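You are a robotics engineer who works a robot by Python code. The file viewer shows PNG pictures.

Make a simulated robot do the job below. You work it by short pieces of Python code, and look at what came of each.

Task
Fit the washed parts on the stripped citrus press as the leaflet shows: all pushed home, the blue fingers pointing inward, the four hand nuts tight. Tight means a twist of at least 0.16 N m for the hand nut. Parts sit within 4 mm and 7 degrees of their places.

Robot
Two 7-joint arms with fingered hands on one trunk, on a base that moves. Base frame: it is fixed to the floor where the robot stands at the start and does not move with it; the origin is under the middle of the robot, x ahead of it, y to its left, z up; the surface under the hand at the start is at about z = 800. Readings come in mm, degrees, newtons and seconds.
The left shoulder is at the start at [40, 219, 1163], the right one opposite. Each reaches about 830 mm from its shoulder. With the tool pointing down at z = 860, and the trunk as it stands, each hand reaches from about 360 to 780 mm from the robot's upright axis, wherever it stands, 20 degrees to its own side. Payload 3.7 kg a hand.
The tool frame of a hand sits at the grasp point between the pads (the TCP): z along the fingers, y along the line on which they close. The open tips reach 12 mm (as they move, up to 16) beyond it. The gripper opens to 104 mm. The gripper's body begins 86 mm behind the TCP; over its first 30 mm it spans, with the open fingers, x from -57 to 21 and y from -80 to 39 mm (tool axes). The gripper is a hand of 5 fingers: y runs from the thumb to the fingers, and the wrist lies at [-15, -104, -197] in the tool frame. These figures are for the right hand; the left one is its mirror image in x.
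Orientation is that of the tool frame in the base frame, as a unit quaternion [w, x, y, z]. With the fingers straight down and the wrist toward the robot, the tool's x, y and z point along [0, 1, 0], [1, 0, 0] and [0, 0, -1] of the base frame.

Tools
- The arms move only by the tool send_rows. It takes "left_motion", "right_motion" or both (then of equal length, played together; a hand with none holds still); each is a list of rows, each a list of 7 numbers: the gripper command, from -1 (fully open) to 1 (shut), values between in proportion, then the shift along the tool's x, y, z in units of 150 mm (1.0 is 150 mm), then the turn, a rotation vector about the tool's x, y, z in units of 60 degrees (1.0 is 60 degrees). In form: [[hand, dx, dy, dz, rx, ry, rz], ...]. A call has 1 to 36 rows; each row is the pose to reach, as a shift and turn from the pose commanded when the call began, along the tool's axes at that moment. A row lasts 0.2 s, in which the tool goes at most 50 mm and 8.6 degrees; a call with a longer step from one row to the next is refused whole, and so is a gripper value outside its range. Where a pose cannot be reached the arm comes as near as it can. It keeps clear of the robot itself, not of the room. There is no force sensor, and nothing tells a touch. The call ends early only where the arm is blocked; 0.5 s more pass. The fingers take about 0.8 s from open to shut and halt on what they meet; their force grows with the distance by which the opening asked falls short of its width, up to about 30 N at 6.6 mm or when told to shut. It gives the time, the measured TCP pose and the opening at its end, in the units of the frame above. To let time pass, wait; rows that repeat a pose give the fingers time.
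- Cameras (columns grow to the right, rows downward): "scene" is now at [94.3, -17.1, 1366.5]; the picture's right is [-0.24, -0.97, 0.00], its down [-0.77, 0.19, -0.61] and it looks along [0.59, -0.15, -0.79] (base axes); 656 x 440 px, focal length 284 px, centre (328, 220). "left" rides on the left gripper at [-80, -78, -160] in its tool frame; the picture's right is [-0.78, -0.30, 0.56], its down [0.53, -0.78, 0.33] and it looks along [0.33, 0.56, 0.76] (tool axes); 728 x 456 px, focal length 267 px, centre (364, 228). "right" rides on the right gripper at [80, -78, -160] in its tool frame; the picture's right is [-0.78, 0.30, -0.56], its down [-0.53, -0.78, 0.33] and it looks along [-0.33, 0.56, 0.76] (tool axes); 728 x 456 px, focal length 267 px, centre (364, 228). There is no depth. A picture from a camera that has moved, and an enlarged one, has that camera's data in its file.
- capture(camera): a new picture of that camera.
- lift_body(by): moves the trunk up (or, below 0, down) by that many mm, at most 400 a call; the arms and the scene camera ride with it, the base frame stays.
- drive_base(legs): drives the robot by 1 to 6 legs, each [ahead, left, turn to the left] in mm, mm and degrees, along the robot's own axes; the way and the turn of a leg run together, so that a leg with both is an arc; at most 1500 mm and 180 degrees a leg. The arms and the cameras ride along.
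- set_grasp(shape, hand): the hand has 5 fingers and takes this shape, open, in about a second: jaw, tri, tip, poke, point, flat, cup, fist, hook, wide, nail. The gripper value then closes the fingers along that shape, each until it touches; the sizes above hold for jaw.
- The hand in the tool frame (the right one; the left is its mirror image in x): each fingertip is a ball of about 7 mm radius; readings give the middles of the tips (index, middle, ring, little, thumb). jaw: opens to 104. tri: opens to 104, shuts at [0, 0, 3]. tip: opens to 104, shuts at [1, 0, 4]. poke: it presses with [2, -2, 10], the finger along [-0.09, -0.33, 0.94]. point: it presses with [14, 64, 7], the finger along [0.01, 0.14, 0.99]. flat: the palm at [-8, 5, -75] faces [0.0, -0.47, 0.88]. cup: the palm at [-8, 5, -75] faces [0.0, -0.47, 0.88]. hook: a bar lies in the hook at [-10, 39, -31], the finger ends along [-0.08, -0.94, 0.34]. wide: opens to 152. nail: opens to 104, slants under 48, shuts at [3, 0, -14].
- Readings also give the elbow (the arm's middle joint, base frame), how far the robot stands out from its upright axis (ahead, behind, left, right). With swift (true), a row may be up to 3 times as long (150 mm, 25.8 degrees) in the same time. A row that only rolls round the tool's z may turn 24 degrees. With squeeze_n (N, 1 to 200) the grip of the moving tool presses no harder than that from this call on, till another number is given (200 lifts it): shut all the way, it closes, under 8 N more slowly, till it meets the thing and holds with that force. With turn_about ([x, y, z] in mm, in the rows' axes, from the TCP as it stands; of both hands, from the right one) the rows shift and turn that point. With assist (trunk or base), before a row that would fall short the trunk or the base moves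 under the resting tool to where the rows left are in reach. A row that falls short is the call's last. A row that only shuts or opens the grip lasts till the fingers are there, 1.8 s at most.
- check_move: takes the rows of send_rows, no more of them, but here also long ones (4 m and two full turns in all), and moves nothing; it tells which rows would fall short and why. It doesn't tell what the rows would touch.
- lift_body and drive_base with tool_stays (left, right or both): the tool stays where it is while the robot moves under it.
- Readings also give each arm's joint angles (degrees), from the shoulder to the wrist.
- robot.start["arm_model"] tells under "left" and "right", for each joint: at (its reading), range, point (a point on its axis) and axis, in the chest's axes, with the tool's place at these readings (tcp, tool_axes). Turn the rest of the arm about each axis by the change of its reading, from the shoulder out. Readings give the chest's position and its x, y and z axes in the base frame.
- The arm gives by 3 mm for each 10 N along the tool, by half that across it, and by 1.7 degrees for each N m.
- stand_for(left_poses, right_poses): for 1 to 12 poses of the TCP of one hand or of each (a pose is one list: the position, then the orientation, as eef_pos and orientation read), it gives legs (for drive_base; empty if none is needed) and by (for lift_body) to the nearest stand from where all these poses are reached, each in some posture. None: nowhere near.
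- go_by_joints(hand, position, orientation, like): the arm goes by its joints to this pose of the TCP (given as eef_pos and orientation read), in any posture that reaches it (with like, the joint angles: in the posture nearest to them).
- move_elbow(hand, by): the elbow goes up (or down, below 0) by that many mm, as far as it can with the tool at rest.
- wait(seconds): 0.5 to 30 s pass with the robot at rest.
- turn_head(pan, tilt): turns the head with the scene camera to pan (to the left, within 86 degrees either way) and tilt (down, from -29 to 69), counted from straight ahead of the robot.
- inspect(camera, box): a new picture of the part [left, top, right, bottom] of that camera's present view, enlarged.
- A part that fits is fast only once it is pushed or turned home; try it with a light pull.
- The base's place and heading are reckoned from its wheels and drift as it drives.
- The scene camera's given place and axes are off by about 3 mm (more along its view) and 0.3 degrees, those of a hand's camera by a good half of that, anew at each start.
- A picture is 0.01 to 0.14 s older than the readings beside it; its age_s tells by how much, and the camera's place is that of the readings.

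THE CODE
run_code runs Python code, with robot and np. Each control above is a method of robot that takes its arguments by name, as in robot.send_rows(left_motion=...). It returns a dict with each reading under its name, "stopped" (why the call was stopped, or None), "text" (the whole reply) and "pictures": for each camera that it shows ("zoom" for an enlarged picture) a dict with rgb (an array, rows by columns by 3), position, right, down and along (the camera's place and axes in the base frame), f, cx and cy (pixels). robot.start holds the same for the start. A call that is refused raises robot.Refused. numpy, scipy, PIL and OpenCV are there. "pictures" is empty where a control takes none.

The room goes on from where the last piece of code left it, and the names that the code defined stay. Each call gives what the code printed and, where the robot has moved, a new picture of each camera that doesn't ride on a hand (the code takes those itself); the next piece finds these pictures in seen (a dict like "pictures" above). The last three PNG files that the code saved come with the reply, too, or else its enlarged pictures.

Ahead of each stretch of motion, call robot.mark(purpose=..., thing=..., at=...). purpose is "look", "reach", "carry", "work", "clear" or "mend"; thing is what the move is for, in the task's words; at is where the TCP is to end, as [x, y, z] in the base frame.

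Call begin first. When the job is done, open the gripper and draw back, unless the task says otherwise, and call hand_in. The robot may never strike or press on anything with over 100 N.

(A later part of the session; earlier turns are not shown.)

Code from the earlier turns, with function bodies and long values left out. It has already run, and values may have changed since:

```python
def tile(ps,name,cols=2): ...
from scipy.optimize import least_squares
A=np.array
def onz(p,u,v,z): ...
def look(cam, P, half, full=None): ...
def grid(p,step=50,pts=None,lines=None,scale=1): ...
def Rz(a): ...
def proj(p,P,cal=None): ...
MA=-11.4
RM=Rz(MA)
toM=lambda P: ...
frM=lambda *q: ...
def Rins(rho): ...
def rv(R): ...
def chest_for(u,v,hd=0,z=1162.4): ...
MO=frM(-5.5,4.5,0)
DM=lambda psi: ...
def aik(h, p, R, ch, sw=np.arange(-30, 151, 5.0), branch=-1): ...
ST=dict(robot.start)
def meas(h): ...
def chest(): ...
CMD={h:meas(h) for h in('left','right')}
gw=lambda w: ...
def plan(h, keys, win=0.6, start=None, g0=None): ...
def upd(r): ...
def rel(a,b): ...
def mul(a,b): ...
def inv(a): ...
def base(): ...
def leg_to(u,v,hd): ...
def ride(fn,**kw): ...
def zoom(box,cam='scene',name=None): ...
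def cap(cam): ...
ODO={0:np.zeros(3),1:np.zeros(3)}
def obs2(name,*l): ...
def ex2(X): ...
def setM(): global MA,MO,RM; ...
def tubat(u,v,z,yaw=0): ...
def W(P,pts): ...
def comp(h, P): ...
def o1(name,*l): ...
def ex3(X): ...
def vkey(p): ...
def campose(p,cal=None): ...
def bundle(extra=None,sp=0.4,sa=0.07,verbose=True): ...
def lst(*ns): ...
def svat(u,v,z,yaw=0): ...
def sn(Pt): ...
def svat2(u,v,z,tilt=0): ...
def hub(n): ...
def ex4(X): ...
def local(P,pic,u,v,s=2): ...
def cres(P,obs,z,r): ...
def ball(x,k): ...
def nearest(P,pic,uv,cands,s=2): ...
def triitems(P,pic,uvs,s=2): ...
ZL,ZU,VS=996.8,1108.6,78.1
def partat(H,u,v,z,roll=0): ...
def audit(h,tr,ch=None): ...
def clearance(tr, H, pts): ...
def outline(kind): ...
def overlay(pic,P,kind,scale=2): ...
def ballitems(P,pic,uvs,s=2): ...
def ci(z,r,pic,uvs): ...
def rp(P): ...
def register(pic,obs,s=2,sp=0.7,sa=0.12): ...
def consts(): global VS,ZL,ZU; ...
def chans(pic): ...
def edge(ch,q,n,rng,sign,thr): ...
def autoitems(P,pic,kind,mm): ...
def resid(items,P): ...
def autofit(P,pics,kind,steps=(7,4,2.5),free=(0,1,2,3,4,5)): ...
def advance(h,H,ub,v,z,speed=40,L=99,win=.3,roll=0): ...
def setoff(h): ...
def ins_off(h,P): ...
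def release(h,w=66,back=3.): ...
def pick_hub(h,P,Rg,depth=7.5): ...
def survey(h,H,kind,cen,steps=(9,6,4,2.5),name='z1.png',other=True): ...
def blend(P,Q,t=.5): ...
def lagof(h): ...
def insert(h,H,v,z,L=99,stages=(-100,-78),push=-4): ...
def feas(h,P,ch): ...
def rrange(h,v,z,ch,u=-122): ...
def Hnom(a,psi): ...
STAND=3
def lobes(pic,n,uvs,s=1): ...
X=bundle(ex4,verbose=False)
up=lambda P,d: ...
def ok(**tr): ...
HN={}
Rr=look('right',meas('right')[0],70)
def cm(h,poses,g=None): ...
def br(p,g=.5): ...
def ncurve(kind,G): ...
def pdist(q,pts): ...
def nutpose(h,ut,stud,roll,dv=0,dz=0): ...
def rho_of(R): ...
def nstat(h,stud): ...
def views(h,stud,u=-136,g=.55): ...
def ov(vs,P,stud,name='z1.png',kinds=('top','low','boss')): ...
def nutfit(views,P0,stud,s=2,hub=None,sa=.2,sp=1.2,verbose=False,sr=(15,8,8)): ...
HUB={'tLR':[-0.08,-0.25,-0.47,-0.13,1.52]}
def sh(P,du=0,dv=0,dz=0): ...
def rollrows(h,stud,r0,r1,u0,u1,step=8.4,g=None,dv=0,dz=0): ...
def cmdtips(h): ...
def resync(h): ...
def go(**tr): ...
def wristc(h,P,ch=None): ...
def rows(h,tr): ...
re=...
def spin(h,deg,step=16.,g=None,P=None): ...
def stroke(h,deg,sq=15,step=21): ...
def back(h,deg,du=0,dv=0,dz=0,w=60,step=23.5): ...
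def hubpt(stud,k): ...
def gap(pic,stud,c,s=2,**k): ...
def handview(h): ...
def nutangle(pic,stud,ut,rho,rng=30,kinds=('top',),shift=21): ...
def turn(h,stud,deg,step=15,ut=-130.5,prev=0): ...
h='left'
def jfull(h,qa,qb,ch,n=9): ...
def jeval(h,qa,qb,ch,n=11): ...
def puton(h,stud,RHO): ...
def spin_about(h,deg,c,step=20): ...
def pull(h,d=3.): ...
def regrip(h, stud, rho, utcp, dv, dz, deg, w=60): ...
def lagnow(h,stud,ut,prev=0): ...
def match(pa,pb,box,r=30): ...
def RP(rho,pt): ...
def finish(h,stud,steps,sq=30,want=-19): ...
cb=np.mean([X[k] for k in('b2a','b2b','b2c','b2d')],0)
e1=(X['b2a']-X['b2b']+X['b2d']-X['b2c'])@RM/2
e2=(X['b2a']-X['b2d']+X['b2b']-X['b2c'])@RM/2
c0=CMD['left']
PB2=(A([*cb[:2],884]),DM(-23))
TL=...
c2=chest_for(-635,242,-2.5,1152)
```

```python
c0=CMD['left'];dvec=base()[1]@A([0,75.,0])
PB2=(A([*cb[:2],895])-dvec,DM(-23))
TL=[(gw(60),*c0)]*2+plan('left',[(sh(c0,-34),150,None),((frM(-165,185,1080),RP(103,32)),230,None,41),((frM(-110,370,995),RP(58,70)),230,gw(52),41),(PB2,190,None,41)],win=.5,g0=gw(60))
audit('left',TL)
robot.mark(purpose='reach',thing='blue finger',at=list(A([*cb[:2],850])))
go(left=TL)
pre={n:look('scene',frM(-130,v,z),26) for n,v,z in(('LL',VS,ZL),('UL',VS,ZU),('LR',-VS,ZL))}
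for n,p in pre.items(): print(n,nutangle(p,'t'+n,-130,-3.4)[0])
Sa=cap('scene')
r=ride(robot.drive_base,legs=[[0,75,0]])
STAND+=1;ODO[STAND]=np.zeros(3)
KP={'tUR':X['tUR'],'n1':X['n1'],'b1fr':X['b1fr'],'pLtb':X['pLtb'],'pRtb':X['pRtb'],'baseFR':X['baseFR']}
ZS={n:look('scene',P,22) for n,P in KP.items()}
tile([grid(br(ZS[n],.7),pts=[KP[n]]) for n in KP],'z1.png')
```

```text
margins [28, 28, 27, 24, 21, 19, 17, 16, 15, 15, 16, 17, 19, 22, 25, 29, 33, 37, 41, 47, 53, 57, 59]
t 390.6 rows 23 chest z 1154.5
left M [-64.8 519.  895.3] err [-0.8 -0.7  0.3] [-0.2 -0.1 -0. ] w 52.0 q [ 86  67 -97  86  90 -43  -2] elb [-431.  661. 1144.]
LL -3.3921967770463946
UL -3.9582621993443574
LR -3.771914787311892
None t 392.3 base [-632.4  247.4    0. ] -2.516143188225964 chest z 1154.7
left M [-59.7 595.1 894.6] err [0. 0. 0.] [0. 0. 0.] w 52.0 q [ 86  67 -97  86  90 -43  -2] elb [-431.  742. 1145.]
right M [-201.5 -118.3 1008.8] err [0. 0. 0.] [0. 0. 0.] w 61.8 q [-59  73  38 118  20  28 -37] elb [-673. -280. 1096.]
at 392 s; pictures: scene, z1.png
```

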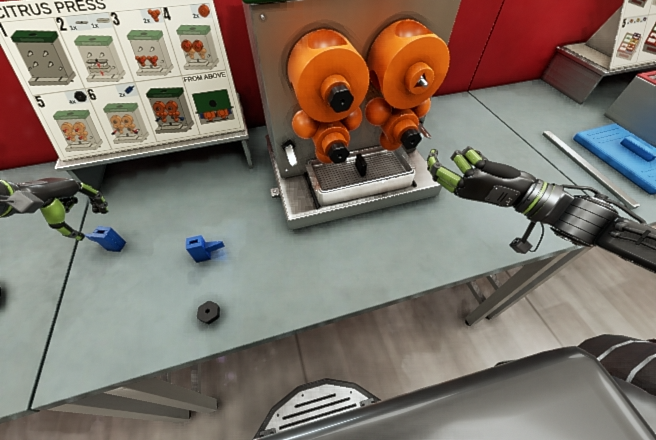

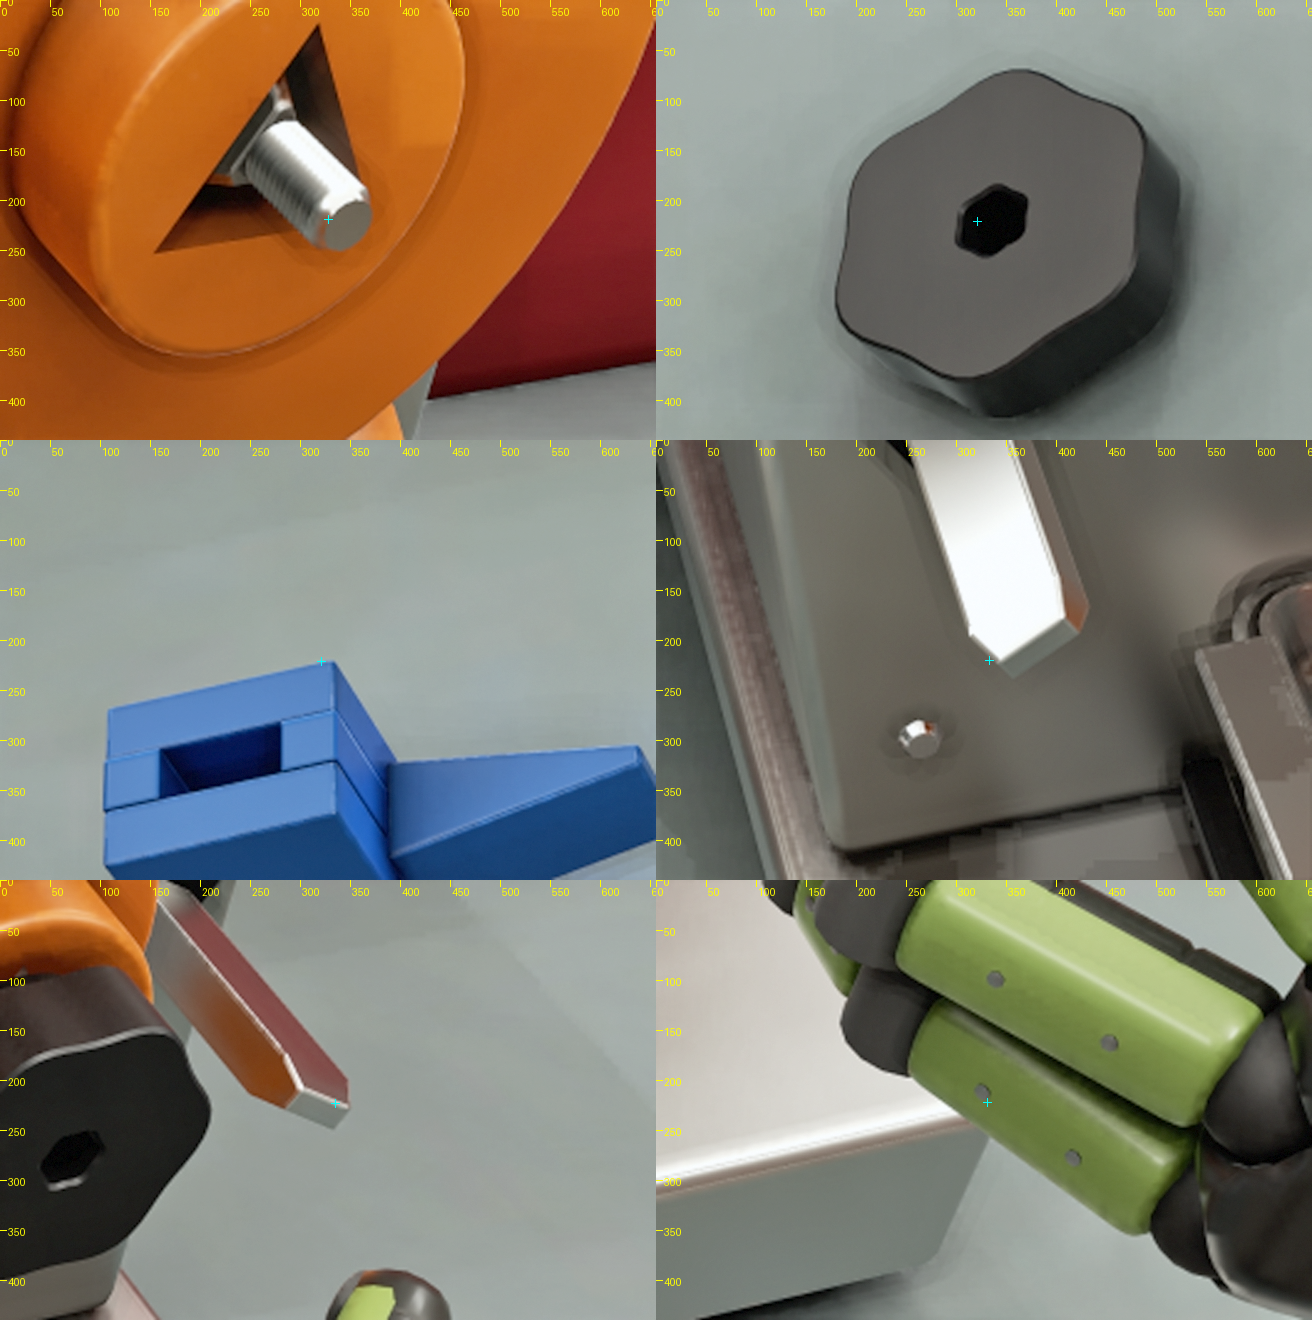

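```python
def rebase(obs):
    global MO,MA,RM
    c=frM(-150,150,0)
    def T(x,P): return Rz(x[2])@(A(P)-c)+c+[x[0],x[1],0]
    def f(x): return np.concatenate([(proj(p,T(x,X[n]))-uv)*np.linalg.norm(X[n]-A(p['position']))/p['f'] for n,p,uv in obs])
    o=least_squares(f,np.zeros(3));x=o.x;print(x,np.round(o.fun,2))
    for k in list(X): X[k]=T(x,X[k])
    MO=T(x,MO);MA+=x[2];RM=Rz(MA)
rebase([(n,ZS[n],A(uv,float)) for n,uv in(('tUR',(349,225)),('n1',(336,220)),('b1fr',(334,221)),('pLtb',(343,221)),('pRtb',(350,226)))])
resync('left');resync('right')
cb=np.mean([X[k] for k in('b2a','b2b','b2c','b2d')],0)
Lb=look('left',cb,70);grid(br(Lb,.8),scale=2,pts=[X[k] for k in('b2a','b2b','b2c','b2d')]).save('z1.png')
for psi in (20.8,80.8):
    P1=(A([*X['n1'][:2],816.5]),DM(psi))
    TR_=plan('right',[((frM(-205,-60,955),RP(-83 if psi>50 else -70,58)),200,None,41),((frM(-235,150,915),RP(-81 if psi>50 else -45,88)),230,gw(54),41),((frM(-284,370,872),DM(psi)),210,None,41),(up(P1,22),130,None)],win=.5)
    audit('right',TR_);print(psi,len(TR_),cm('right',[x[1:] for x in TR_]+[P1]))
```

```text
[-1.1 -1.6 -0.1] [-0.2 -0.4 -0.4  0.1  0.   0.   0.6  0.1  0.  -0. ]
cmd-meas [-1.1 -0.5  0.3] 0.5972252629727564
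cmd-meas [-0.4 -2.   0. ] 0.6991072459129442
margins [26, 24, 21, 19, 19, 19, 19, 20, 19, 16, 14, 13, 14, 14, 15, 17, 21, 26, 25, 21, 20, 19]
20.8 22 right hand would fall short: row 15, 16, 17, 18, 19, 20, 21, 22, 23 (row 15: joint 5, 7 at its end (1 is at the shoulder); short by 6.0 mm and 1.0 degrees; another posture of the arm reaches the last pose; with assist the robot looks for a place from which the rows are in reach)
margins [26, 24, 22, 21, 20, 21, 22, 24, 24, 23, 23, 24, 26, 28, 28, 29, 32, 35, 36, 32, 31, 30]
80.8 22 every row is in reach
at 392 s; pictures: scene, z1.png
```

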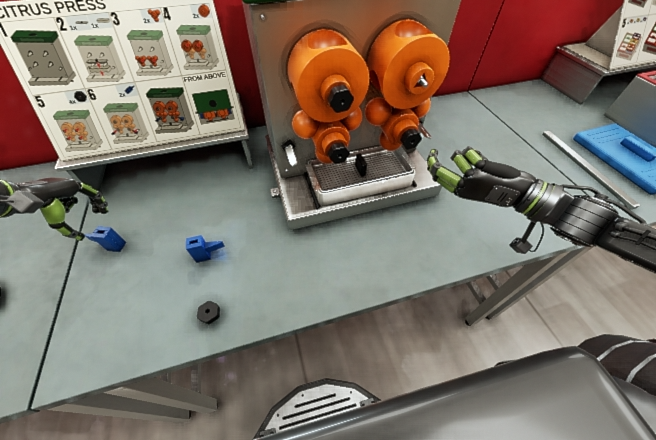

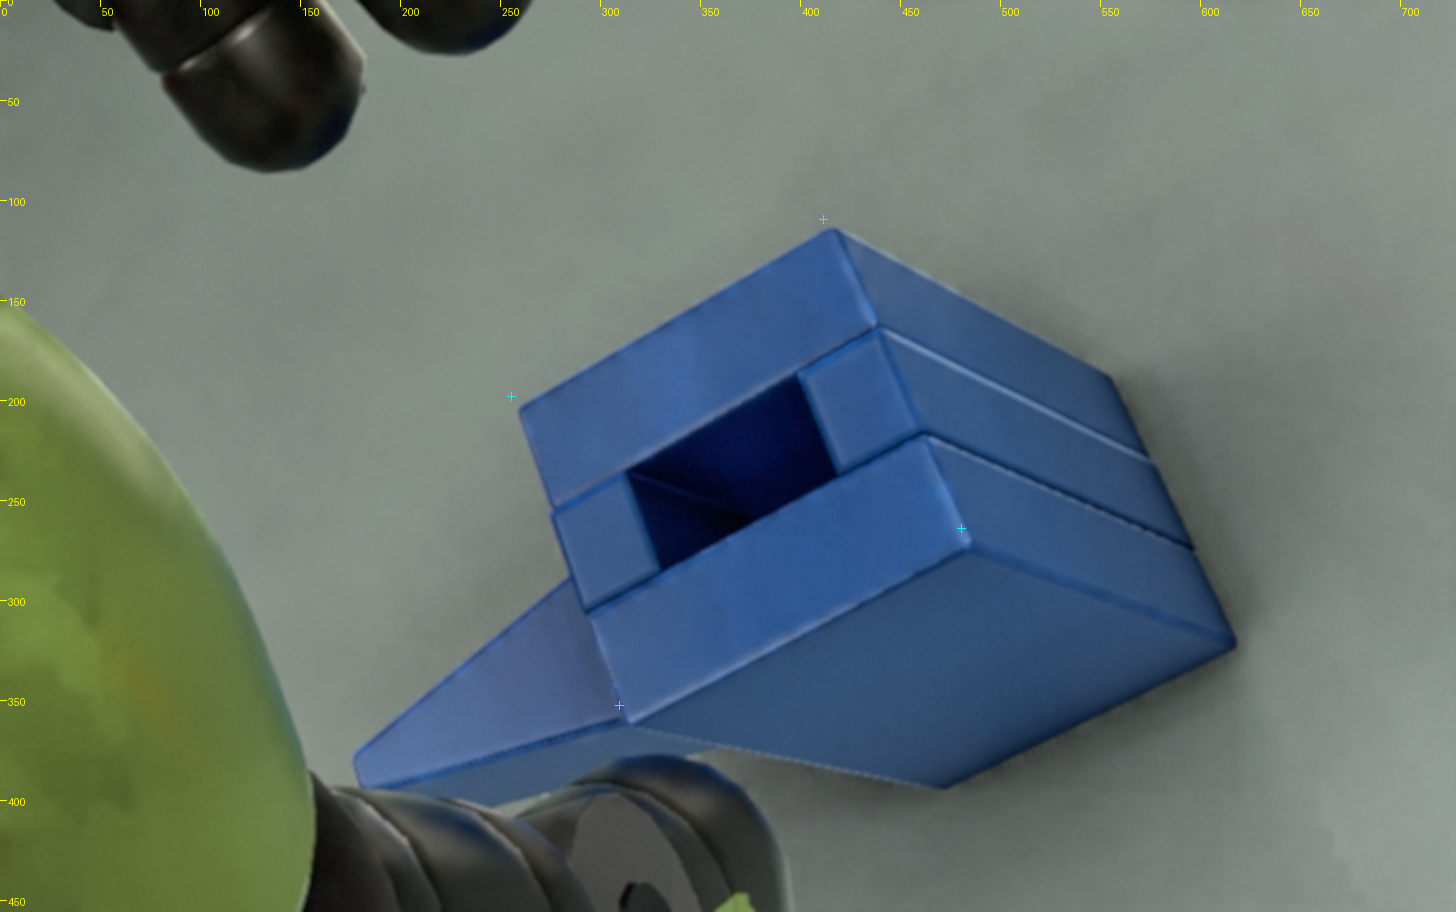

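```python
top=A([onz(Lb,u/2,v/2,858) for u,v in((518,409),(835,227),(974,547),(628,724))]);hole=A([onz(Lb,u/2,v/2,858) for u,v in((626,471),(797,375),(838,475),(662,571))])
bot=A([onz(Lb,u/2,v/2,799) for u,v in((1112,377),(1238,644),(945,790))])
print(toM(top),toM(hole),toM(bot),sep='\n')
for q in(top,hole): print([round(np.linalg.norm(q[i]-q[(i+1)%4]),2) for i in range(4)],toM(q.mean(0)))
e=(top[0]-top[1]+top[3]-top[2])@RM;e2=(top[0]-top[3]+top[1]-top[2])@RM;psi=(np.degrees(np.arctan2(e[1],e[0]))-90+np.degrees(np.arctan2(e2[1],e2[0])))/2;print(psi)
Rg=DM(psi);cb=top.mean(0);PB2=(A([*cb[:2],850.5])+Rg[:,1]*1.2,Rg)
tl=plan('left',[(PB2,60,gw(48))],win=.4)
robot.mark(purpose='reach',thing='hand nut',at=list(P1[0]))
go(left=tl,right=TR_)
Rr=look('right',X['n1'],100);Lb2=look('left',cb,80)
tile([grid(br(Rr),pts=[X['n1']]),grid(br(Lb2,.8),pts=top)],'z1.png')
```

```text
[[-42.9 603.8 858. ]
 [-55.7 574.9 858. ]
 [-81.  585.9 858. ]
 [-68.2 614.6 858. ]]
[[-54.4 600.8 858. ]
 [-61.1 585.6 858. ]
 [-69.  589.1 858. ]
 [-62.4 604.3 858. ]]
[[-56.  574.9 799. ]
 [-80.7 585.9 799. ]
 [-68.4 614.6 799. ]]
[np.float64(31.59), np.float64(27.6), np.float64(31.46), np.float64(27.5)] [-61.9 594.8 858. ]
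[np.float64(16.59), np.float64(8.66), np.float64(16.62), np.float64(8.69)] [-61.7 594.9 858. ]
-23.623555412858764
Traceback (most recent call last):
  File "code180", line 9, in <module>
    go(left=tl,right=TR_)
    ~~^^^^^^^^^^^^^^^^^^^
  File "code129", line 9, in go
    if 'every row is in reach' not in c: raise RuntimeError('not sent: '+c.split('\n')[0])
                                         ^^^^^^^^^^^^^^^^^^^^^^^^^^^^^^^^^^^^^^^^^^^^^^^^^
RuntimeError: not sent: right hand would fall short: row 15, 16, 17, 18, 19, 20, 21, 22 (row 15: joint 1, 2 at its end (1 is at the shoulder); short by 17.0 mm and 0.0 degrees; another posture of the arm reaches the last pose; with assist the robot looks for a place from which the rows are in reach)
at 392 s; pictures: scene
```

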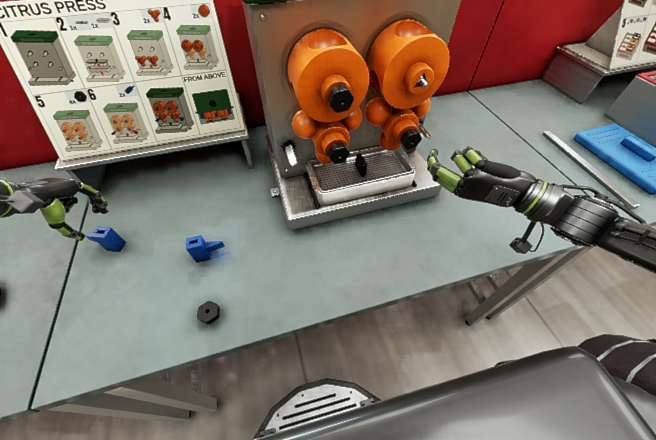

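```python
qa=A(ST['right_joint angles']);ch=chest();res=[]
for (u,v,z,R,nm) in [(-287,385,880,DM(80.8),'dm'),(-287,385,920,DM(80.8),'dm'),(-280,300,930,DM(80.8),'dm'),(-260,200,930,RP(-81,80),'p80'),(-250,150,950,RP(-81,65),'p65')]:
    for t,q,m,e in aik('right',frM(u,v,z),R,ch,A([40.,60,80])):
        P,C=jeval('right',qa,q,ch);print(u,v,z,nm,t,q.round(),round(m),'minz',P[:,2].min().round(),'maxu',P[:,0].max().round(),'path',P[[2,4,6,8]].round().astype(int).tolist())
```

```text
-287 385 880 dm 40.0 [ 43.  -2. -57. 103.  46. -87.  -7.] 21 minz 764.0 maxu -162.0 path [[-196, -189, 908], [-181, -113, 797], [-162, 79, 764], [-197, 279, 818]]
-287 385 880 dm 60.0 [ 56.   5. -70. 103.  56. -74.   3.] 28 minz 810.0 maxu -139.0 path [[-187, -169, 918], [-157, -76, 828], [-139, 123, 815], [-194, 311, 860]]
-287 385 880 dm 80.0 [ 71.   8. -85. 103.  65. -60.  12.] 31 minz 857.0 maxu -124.0 path [[-180, -150, 929], [-139, -34, 861], [-128, 175, 871], [-203, 350, 904]]
-287 385 920 dm 40.0 [ 46.  -4. -54. 105.  49. -91.  -4.] 19 minz 785.0 maxu -150.0 path [[-193, -191, 914], [-173, -113, 809], [-150, 84, 788], [-190, 284, 853]]
-287 385 920 dm 60.0 [ 60.   4. -67. 105.  60. -78.   5.] 27 minz 831.0 maxu -128.0 path [[-183, -171, 926], [-149, -77, 843], [-128, 124, 842], [-187, 313, 897]]
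-287 385 920 dm 80.0 [ 74.   8. -82. 105.  69. -63.  13.] 31 minz 880.0 maxu -114.0 path [[-176, -152, 938], [-130, -38, 880], [-117, 172, 900], [-197, 348, 941]]
-280 300 930 dm 40.0 [ 45.   8. -47. 115.  57. -95.  -7.] 20 minz 828.0 maxu -156.0 path [[-187, -180, 935], [-170, -119, 851], [-156, 44, 828], [-195, 214, 875]]
-280 300 930 dm 60.0 [ 58.  18. -62. 115.  67. -80.   1.] 29 minz 871.0 maxu -138.0 path [[-178, -158, 947], [-150, -82, 883], [-138, 83, 876], [-192, 240, 911]]
-280 300 930 dm 80.0 [ 75.  23. -79. 115.  75. -64.   7.] 29 minz 915.0 maxu -125.0 path [[-172, -136, 959], [-135, -40, 916], [-131, 132, 926], [-199, 275, 948]]
-260 200 930 p80 40.0 [ 38.  23. -36. 126.  60. -94. -19.] 18 minz 870.0 maxu -165.0 path [[-182, -166, 960], [-170, -129, 898], [-165, -13, 870], [-195, 120, 891]]
-260 200 930 p80 60.0 [ 52.  35. -53. 126.  67. -77. -11.] 18 minz 907.0 maxu -149.0 path [[-175, -141, 970], [-154, -88, 924], [-151, 28, 907], [-191, 146, 919]]
-260 200 930 p80 80.0 [ 72.  43. -76. 126.  73. -60.  -5.] 18 minz 930.0 maxu -140.0 path [[-171, -116, 979], [-144, -41, 950], [-146, 80, 945], [-195, 182, 946]]
-250 150 950 p65 40.0 [ 31.  31. -27. 136.  57. -89. -29.] 8 minz 914.0 maxu -169.0 path [[-182, -151, 979], [-172, -123, 937], [-170, -36, 914], [-195, 73, 924]]
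-250 150 950 p65 60.0 [ 44.  45. -44. 136.  61. -72. -19.] 8 minz 945.0 maxu -157.0 path [[-177, -125, 987], [-160, -81, 959], [-161, 5, 945], [-193, 97, 947]]
-250 150 950 p65 80.0 [ 68.  55. -72. 136.  62. -55.  -9.] 8 minz 950.0 maxu -153.0 path [[-173, -97, 995], [-154, -32, 980], [-160, 59, 975], [-197, 133, 968]]
at 392 s; pictures: none, as the robot has not moved
```

```python
def chk(**tr):
    n=max(len(x) for x in tr.values());kw={}
    for h_,t in tr.items():
        t=list(t)+[t[-1]]*(n-len(t))
        if n>36: t=[t[i] for i in np.round(np.linspace(0,n-1,36)).astype(int)]
        kw[h_+'_motion']=rows(h_,t)
    return robot.check_move(**kw)['text'].split('\n')[0]
for br_ in(1,): print([(int(t),q.round().astype(int).tolist(),int(e[2])) for t,q,m,e in aik('right',*CMD['right'],chest(),np.arange(0,100,15.),branch=br_)])
P1=(A([*X['n1'][:2],816.5]),DM(80.8));CAND={}
for nm,keys in {
 'a':[(-190,-60,950,-85,20),(-215,130,915,-83,65)],
 'b':[(-180,-20,960,-80,25),(-215,180,920,-81,70)],
 'c':[(-195,-100,935,-85,35),(-220,100,905,-83,80)],
 'd':[(-185,0,985,-95,35),(-220,200,940,-90,75)],
 'e':[(-185,0,950,-105,40),(-220,200,920,-100,75)],
 'f':[(-180,40,960,-70,15),(-215,240,930,-70,55)]}.items():
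    out=[]
    for du in (0,-8,8):
        t=plan('right',[((frM(u+du,v,z+du),RP(r_,p_)),220,gw(54),41) for u,v,z,r_,p_ in keys]+[((frM(-284,372,870),P1[1]),210,None,41),(up(P1,22),130,None)],win=.5)
        if du==0: CAND[nm]=t
        c=chk(left=tl,right=t+[(t[-1][0],*P1)]);out.append('ok' if 'every' in c else re.search(r'\(row.*?\(',c).group(0) if re.search(r'\(row.*?\(',c) else c[:120])
    print(nm,len(CAND[nm]),out)
```

```text
[(0, [3, 12, 45, 118, -86, 80, 42], 849), (15, [-5, 21, 39, 118, -78, 67, 40], 863), (30, [-14, 31, 34, 118, -69, 55, 36], 893), (45, [-22, 42, 30, 118, -57, 43, 28], 934), (60, [-30, 52, 28, 118, -38, 33, 13], 986), (75, [-41, 63, 29, 118, -10, 27, -11], 1043), (90, [-60, 74, 38, 118, 22, 29, -39], 1103)]
a 18 ['ok', 'ok', 'ok']
b 18 ['ok', 'ok', 'ok']
c 21 ['ok', 'ok', 'ok']
d 19 ['(row 12: joint 1, 2 at its end (', '(row 11: joint 1, 2, 7 at its end (', '(row 12: joint 1, 2 at its end (']
e 19 ['(row 12: joint 1, 2 at its end (', '(row 12: joint 1, 2 at its end (', '(row 12: joint 1, 2 at its end (']
f 18 ['ok', 'ok', 'ok']
at 392 s; pictures: scene
```

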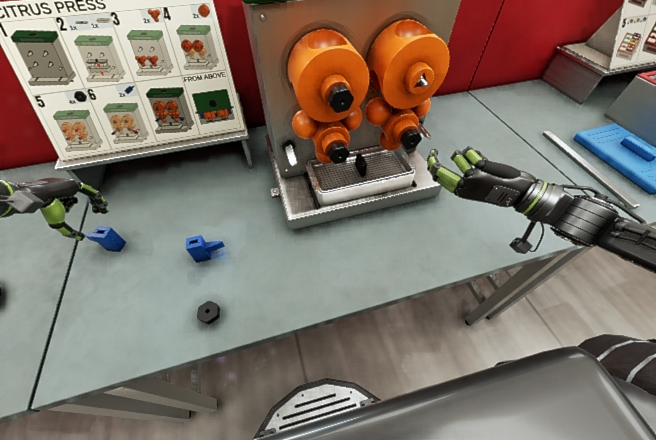

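```python
robot.mark(purpose='reach',thing='hand nut',at=list(P1[0]))
go(left=tl,right=CAND['a'])
Rr=look('right',X['n1'],100);Lb2=look('left',cb,80)
tile([grid(br(Rr),pts=[X['n1']]),grid(br(Lb2,.8),pts=top)],'z1.png')
```

```text
t 399.5 rows 18 chest z 1152.8
left M [-60.7 593.9 850.1] err [ 0.1 -0.4 -0.4] [-0.1 -0.2  0.2] w 48.6 q [ 81  65 -98  84  89 -37  -2] elb [-422.  736. 1132.]
right M [-287.4  390.9  840.7] err [ 0.8 -0.8  2.2] [-0.2 -0.3  0.2] w 54.1 q [  39   -1  -59  101 -136   82  170] elb [-394.   41.  916.]
at 399 s; pictures: scene, z1.png
```

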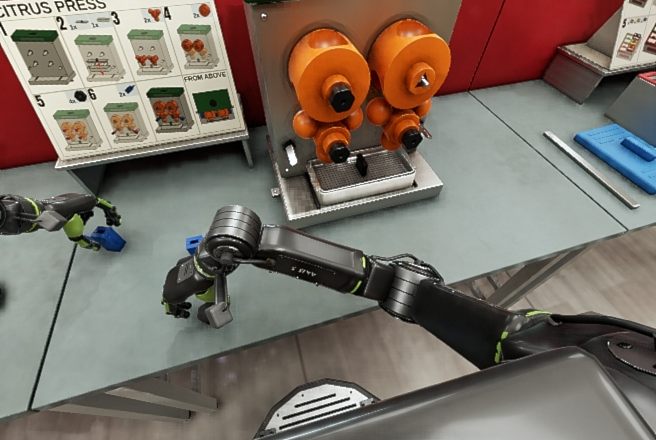

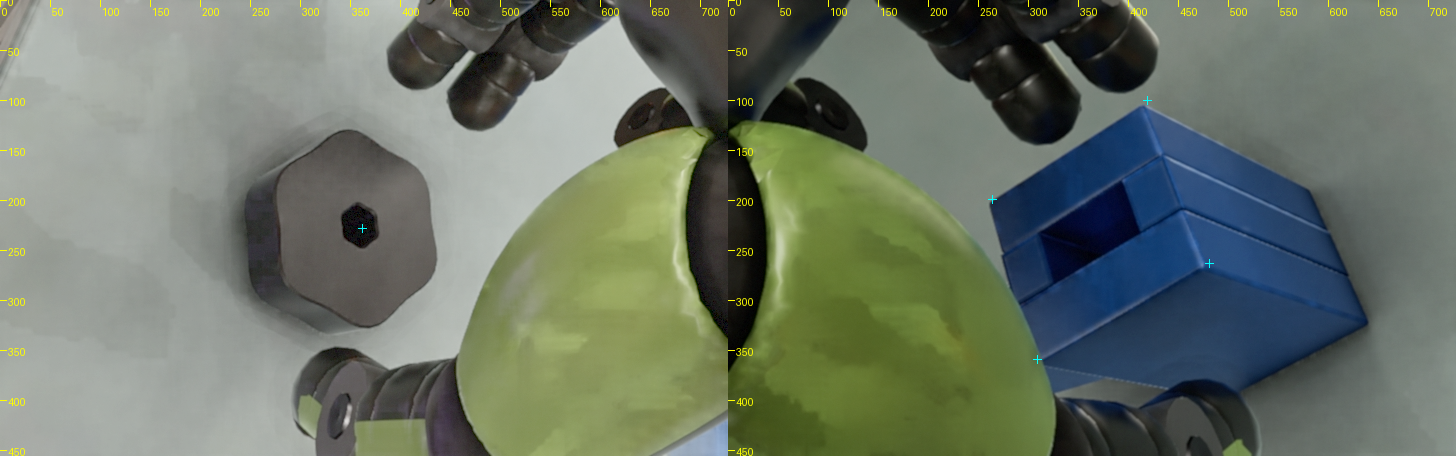

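```python
Pn1=onz(Rr,360,225,820.8);X['n1']=Pn1;print(toM(Pn1));na=lobes(Rr,'n1',[(347,130),(425,173),(434,275),(367,327),(285,286),(278,178)])
Pg=(A([*Pn1[:2],816.6]),DM(min(na+90,82)))
robot.mark(purpose='reach',thing='hand nut',at=list(Pg[0]))
go(right=plan('right',[(comp('right',Pg),70,gw(50))],win=.3))
go(left=[(1.,*CMD['left'])],right=[(1.,*CMD['right'])],squeeze_n=18);print(ST['left_fingertips'],ST['right_fingertips'])
R2=look('right',X['n1'],70);Lb3=look('left',cb,80);tile([grid(br(R2),pts=[Pn1]),grid(br(Lb3,.8),pts=top)],'z1.png')
```

```text
[-289.   392.3  820.8]
n1 lobe angle -9.2 [20.8 21.6 21.  20.8 21.6 20.9]
t 400.6 rows 4 chest z 1152.8
right M [-289.7  392.7  815.8] err [ 0.1 -0.4  1.4] [ 0.2 -0.1 -0. ] w 49.5 q [  36    0  -60   99 -138   78  169] elb [-404.   36.  905.]
t 402.1 rows 1 chest z 1152.8
left M [-60.6 594.1 849.9] err [ 0.2 -0.3 -0.6] [-0.1 -0.2  0.2] w 24.5 q [ 81  65 -98  84  89 -37  -2] elb [-422.  736. 1132.]
right M [-289.7  392.8  816. ] err [ 0.1 -0.3  1.6] [ 0.2 -0.1 -0. ] w 32.1 q [  36    0  -60   99 -138   78  169] elb [-404.   36.  905.]
[[-8.7, 17.9, 3.9], [9.7, 17.4, 3.3], [24.7, -7.5, -57.6], [35.9, -7.9, -64.2], [-0.5, -19.3, 3.4]] [[7.5, 23.2, 3.7], [-9.1, 23.7, 3.8], [-25.2, -6.9, -60.0], [-36.8, -7.3, -66.2], [-0.2, -26.2, 3.2]]
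at 402 s; pictures: scene, z1.png
```

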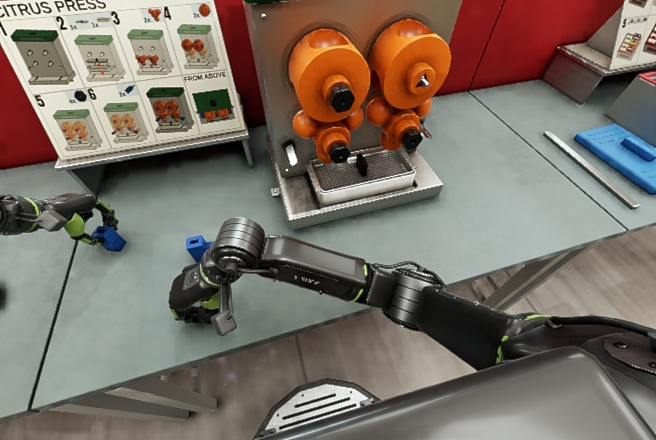

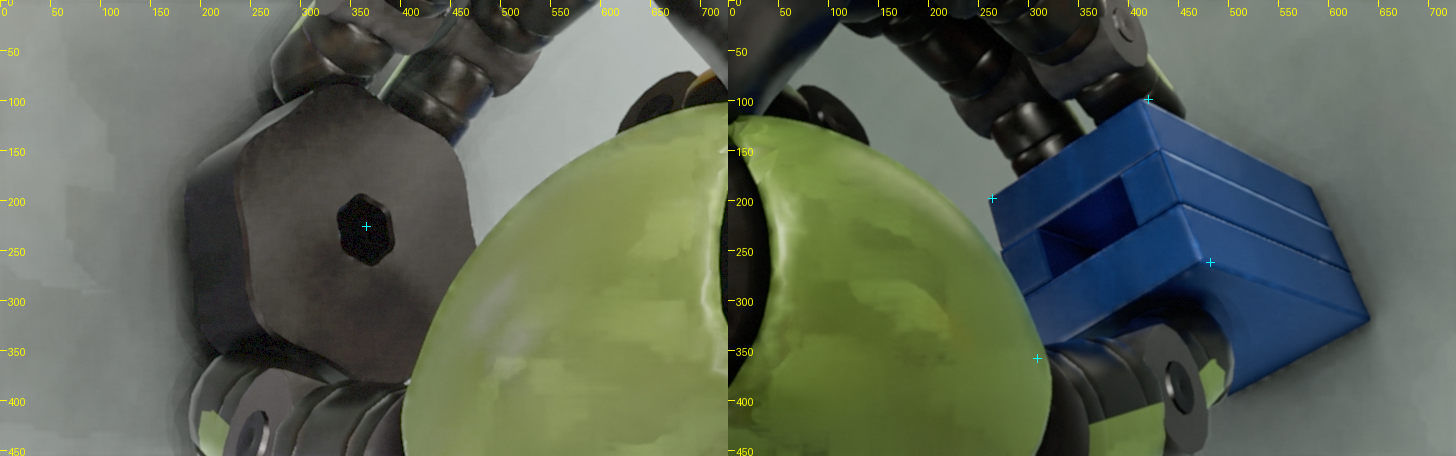

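```python
h='right';Hc=rel(meas(h),(onz(R2,366,230,820.8),meas(h)[1]));print(Hc[0]);HN[h]=(Hc[0],np.eye(3))
def camview(h,P,T):
    s=-1 if h=='left' else 1;c=A([80.*s,-78,-160]);q=(T-P[0])@P[1]-c;D=np.linalg.norm(q)
    Rc=A([[-.78,.30*s,-.56*s],[-.53*s,-.78,.33],[-.33*s,.56,.76]]);d=Rc@q
    pts=c+np.outer(np.linspace(0,1,200),q);lo=A([-58 if s>0 else -24,-55,-129]);hi=A([24 if s>0 else 58,50,10])
    clr=np.linalg.norm(np.maximum(np.maximum(lo-pts,pts-hi),0),axis=1).min()
    return round(364+267*d[0]/d[2]),round(228+267*d[1]/d[2]),round(D),round(clr)
ch=chest()
for rho,pt,u,v,z in ((105,50,-175,300,990),(120,45,-170,290,990),(90,60,-170,300,990),(90,45,-160,280,1000),(75,45,-160,280,1000),(135,30,-180,260,990),(150,0,-180,230,980)):
    P=(frM(u,v,z),RP(rho,pt));print(rho,pt,u,v,z,camview('left',P,frM(-140,-VS,ZU)),round(feas('left',P,ch)))
P0=sh(partat(HN[h],-162,-VS,ZU,-160),0,1.5,2.);c0=CMD[h]
for nm,keys in {'a':[(-225,170,960,-90,65),(-190,10,1050,-120,25)],'b':[(-225,170,940,-85,60),(-185,20,1030,-110,20)],'c':[(-220,200,960,-100,55),(-180,30,1060,-135,15)]}.items():
    t=plan(h,[(sh(c0,4,-12,60),170,None)]+[((frM(u,v,z),RP(r_,p_)),220,None,41) for u,v,z,r_,p_ in keys]+[(P0,170,None,41)],win=.5);CAND[nm]=t
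    audit(h,t);print(nm,len(t),cm(h,[x[1:] for x in t[::2]]+[P0]+[(frM(-130,-VS,ZU),Rins(r)) for r in np.arange(-160,106,15.)]))
```

```text
[-0.9 -0.8 -4.8]
105 50 -175 300 990 (166, 128, 509, 3) 19
120 45 -170 290 990 (136, 195, 504, 0) 22
90 60 -170 300 990 (197, 49, 491, 14) 22
90 45 -160 280 1000 (213, 73, 479, 6) 16
75 45 -160 280 1000 (257, 16, 464, 34) 12
135 30 -180 260 990 (136, 288, 486, 0) 17
150 0 -180 230 980 (179, 372, 473, 0) 13
margins [31, 31, 33, 35, 29, 24, 20, 18, 16, 14, 12, 11, 10, 10, 10, 11, 11, 11, 11, 11, 11, 11]
a 22 every row is in reach
margins [31, 31, 34, 33, 27, 21, 17, 13, 11, 9, 7, 6, 7, 7, 8, 9, 9, 10, 10, 11, 11, 11]
b 22 every row is in reach
margins [31, 31, 33, 35, 30, 24, 20, 17, 14, 12, 10, 9, 7, 7, 7, 8, 9, 10, 11, 11]
c 20 every row is in reach
at 402 s; pictures: scene
```

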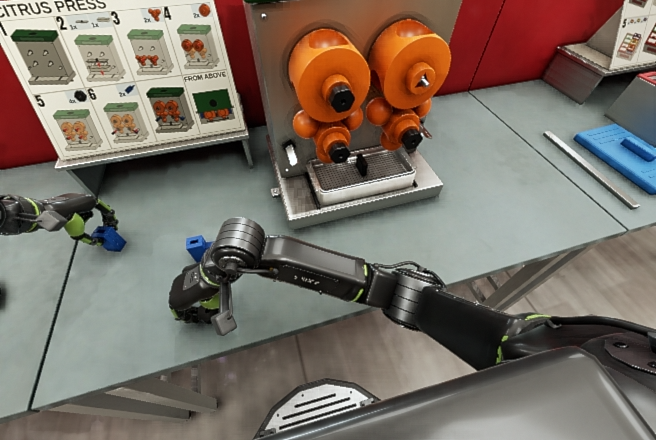

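```python
cl=CMD['left'];PWL=(frM(-170,300,995),RP(86,60))
tl=plan('left',[(sh(cl,0,0,75),90,None),((frM(-85,520,965),RP(40,84)),110,None,30),(PWL,130,None,30)],win=.5)
tr_=CAND['a'];print(len(tl),len(tr_))
for i in range(0,max(len(tl),len(tr_)),3): print(toM(tl[min(i,len(tl)-1)][1]).round(),toM(tr_[min(i,len(tr_)-1)][1]).round())
robot.mark(purpose='carry',thing='hand nut',at=list(P0[0]))
go(left=tl,right=tr_)
a,b,s=views(h,'tUR',u=-143)
grid(br(a),scale=2).save('z1.png');grid(br(b),scale=2).save('z2.png');grid(br(s,.45),scale=2).save('z3.png')
```

```text
20 22
[-61. 594. 854.] [-289.  392.  821.]
[-61. 594. 900.] [-276.  348.  886.]
[-70. 566. 940.] [-243.  233.  935.]
[-90. 507. 966.] [-218.  136.  979.]
[-117.  436.  976.] [-200.   57. 1023.]
[-144.  367.  986.] [-184.   -6. 1062.]
[-168.  305.  994.] [-167.  -52. 1094.]
[-170.  300.  995.] [-157.  -77. 1112.]
t 407.7 rows 22 chest z 1153.8
left M [-170.3  300.7  994.3] err [-0.3  0.7 -0.7] [-0.3  0.1 -0. ] w 22.4 q [ 96  50 -94 124  71 -45 -11] elb [-358.  683. 1177.]
right M [-157.8  -76.  1112. ] err [-0.6  1.2  0.3] [ 0.1  0.1 -0.2] w 31.9 q [  35   75  -14  133 -115   67   58] elb [-546. -287. 1093.]
at 408 s; pictures: scene, z1.png, z2.png, z3.png
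```

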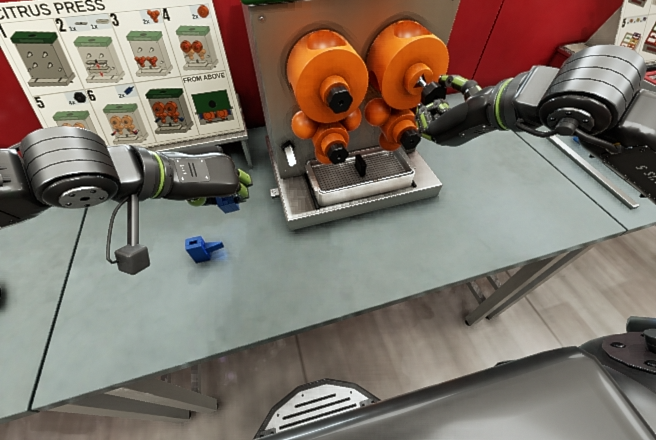

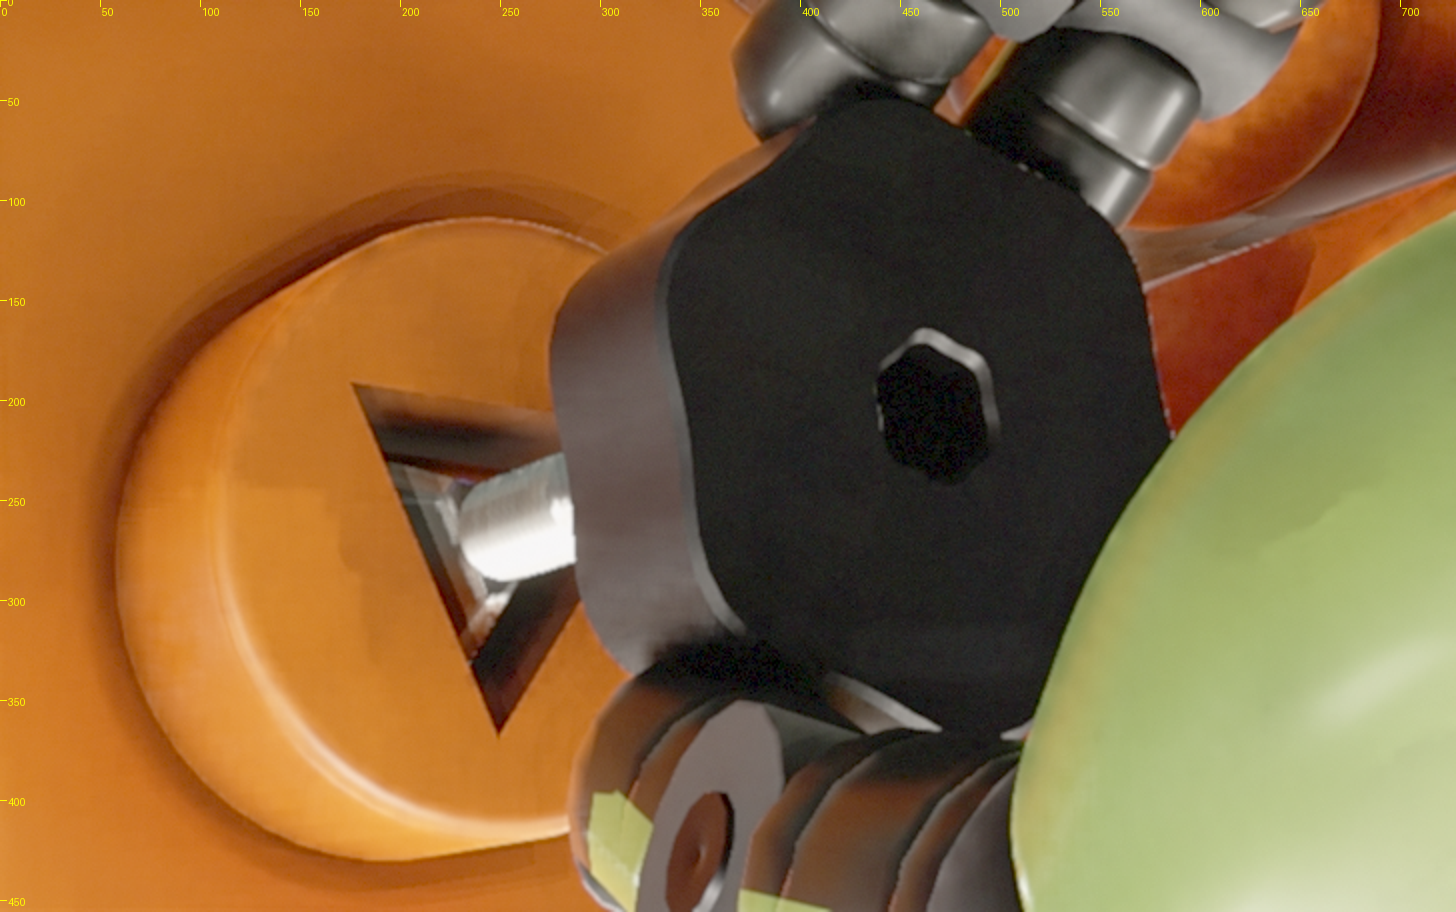

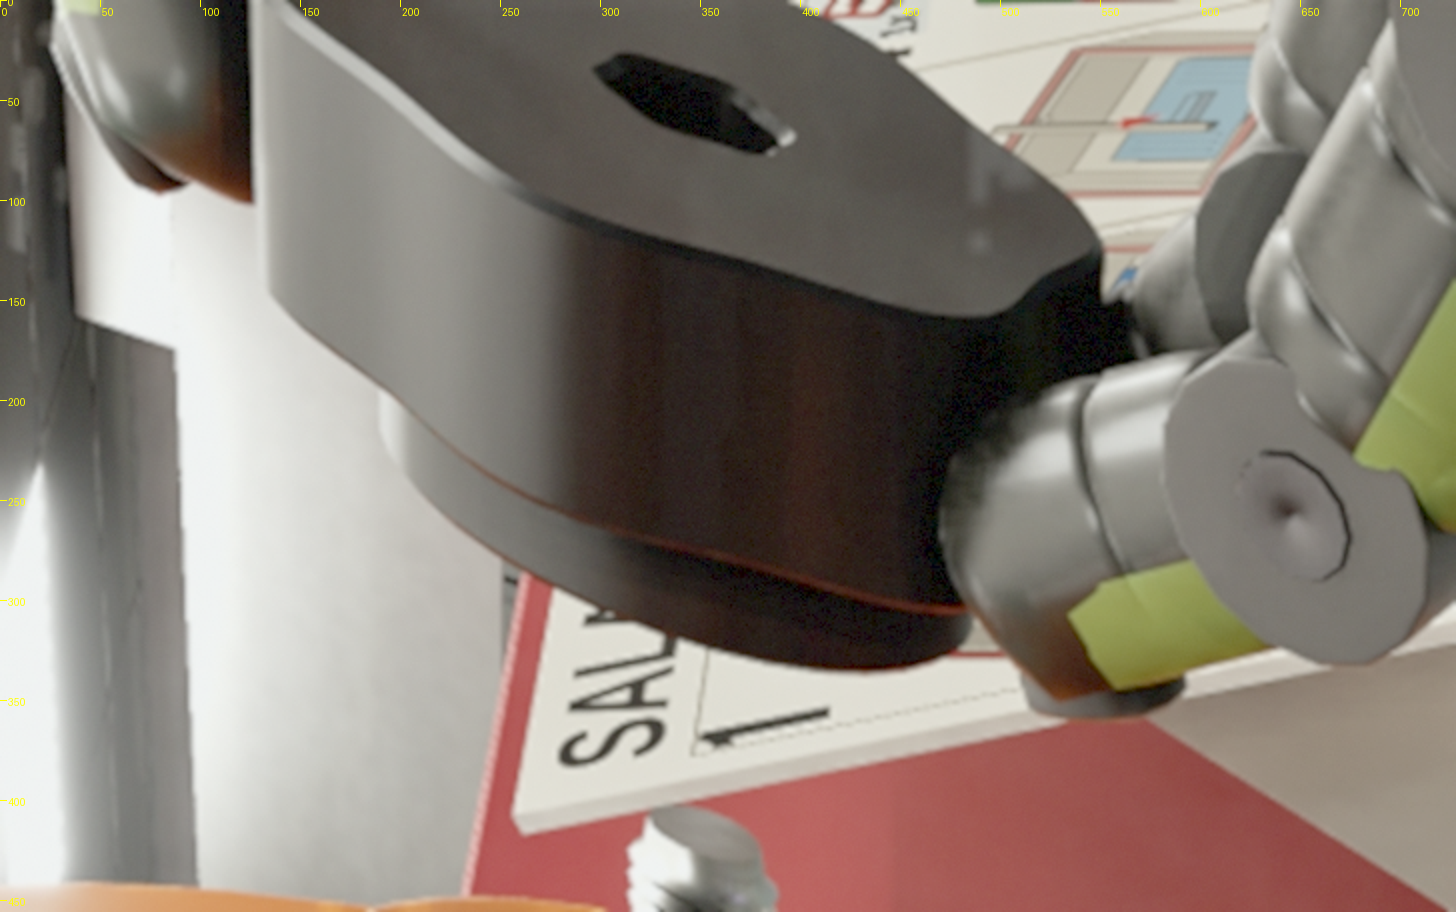

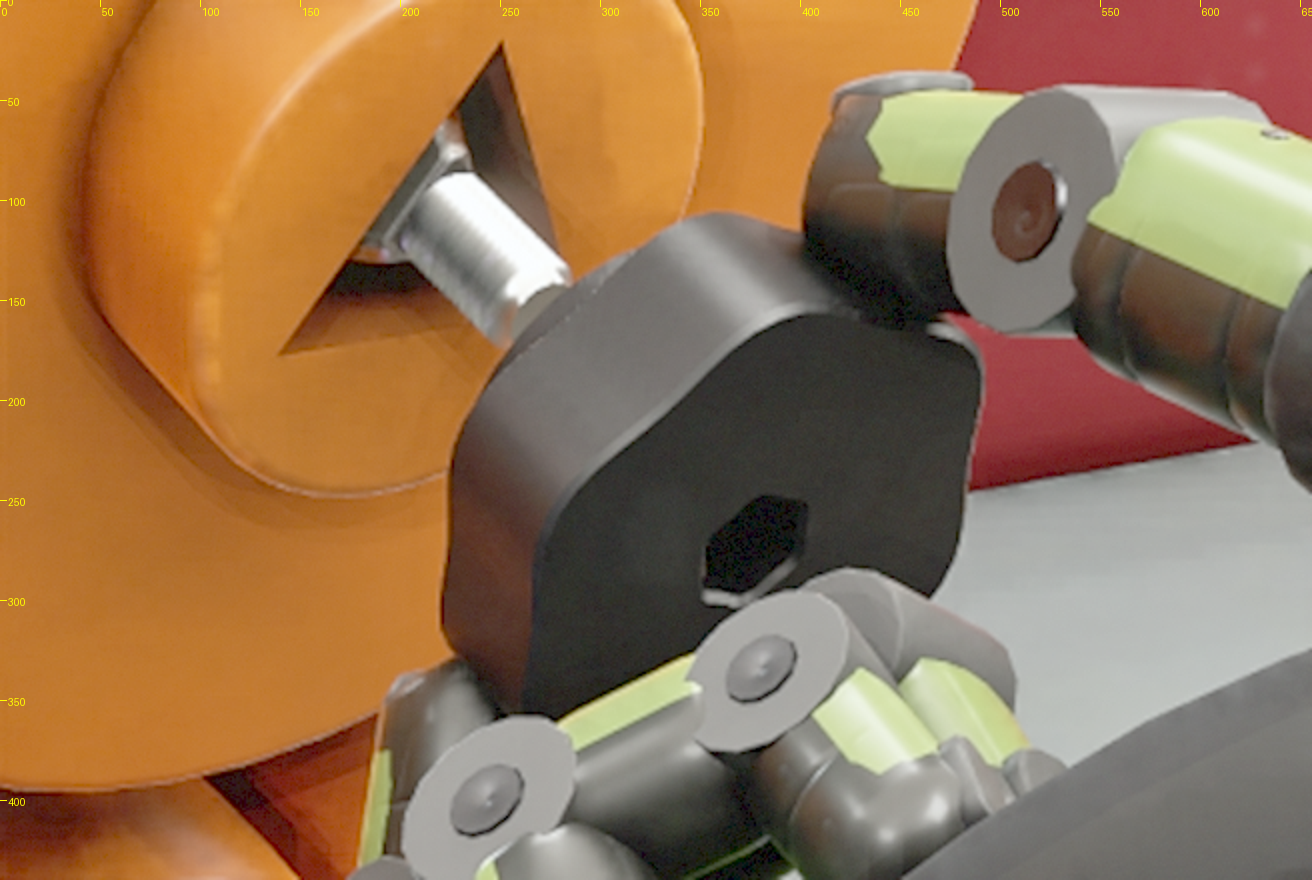

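```python
VA={'c':[(937,406)],'top':[(810,127),(760,178),(700,215),(670,280),(682,380),(694,470),(702,550),(740,618),(850,678),(930,722),(1125,245),(1147,300),(1158,370),(1170,432),(945,118),(885,98)],'low':[(590,272),(550,340),(560,440),(574,530),(583,610),(625,668)],'axis':[(490,526),(568,509)],'apex':[(499,738)],'br':[(352,382)]}
VB={'c':[(695,104)],'top':[(310,20),(390,85),(470,150),(560,203),(660,237),(760,262),(860,293),(970,316),(1030,285),(1098,245),(1060,192),(980,128),(900,62),(825,15)],'low':[(272,296),(330,350),(400,405),(470,462),(560,513),(680,548),(800,578),(930,609)],'boss':[(382,430),(420,492),(500,556),(600,607),(720,651),(850,671),(950,650)],'tip':[(701,832)]}
VS_={'c':[(755,551)],'apex':[(502,40)],'bl':[(279,354)],'axis':[(440,205),(528,303)],'top':[(800,316),(740,350),(670,410),(590,480),(545,540),(533,620),(525,700),(978,375),(970,470),(958,550),(935,595)],'low':[(720,212),(660,238),(500,365),(458,440),(447,540),(442,615)]}
Pn,hb=nutfit([(a,VA),(b,VB),(s,VS_)],mul(meas(h),HN[h]),'tUR');HUB['tUR']=hb
Hn=rel(meas(h),Pn);print(Hn[0],np.degrees(rv(Hn[1])));ov((a,b,s),Pn,'tUR')
```

```text
worst [(np.float64(0.63), 'scene', 'low'), (np.float64(0.65), 'right', 'axis'), (np.float64(0.67), 'scene', 'top')]
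hub [0.49, 0.19, -0.74, -0.1, 1.67] sd [0.15, 0.24, 0.12, 0.54, 0.24, 0.19]
pv [[-1.21, 0.56, 0.22, -0.06, -0.07, -0.03], [0.01, -0.39, 0.66, -0.01, -0.01, 0.12], [-0.18, 0.0, -0.75, -0.03, 0.02, -0.06]]
top-stud [-39.72, 2.96, 0.61] back-stud [-17.72, 2.95, 1.13] axis [-0.02, 1.35] rho -162.0
[-0.6  0.9 -4.9] [ 1.3 -0.7 -2.2]
at 408 s; pictures: z1.png
```

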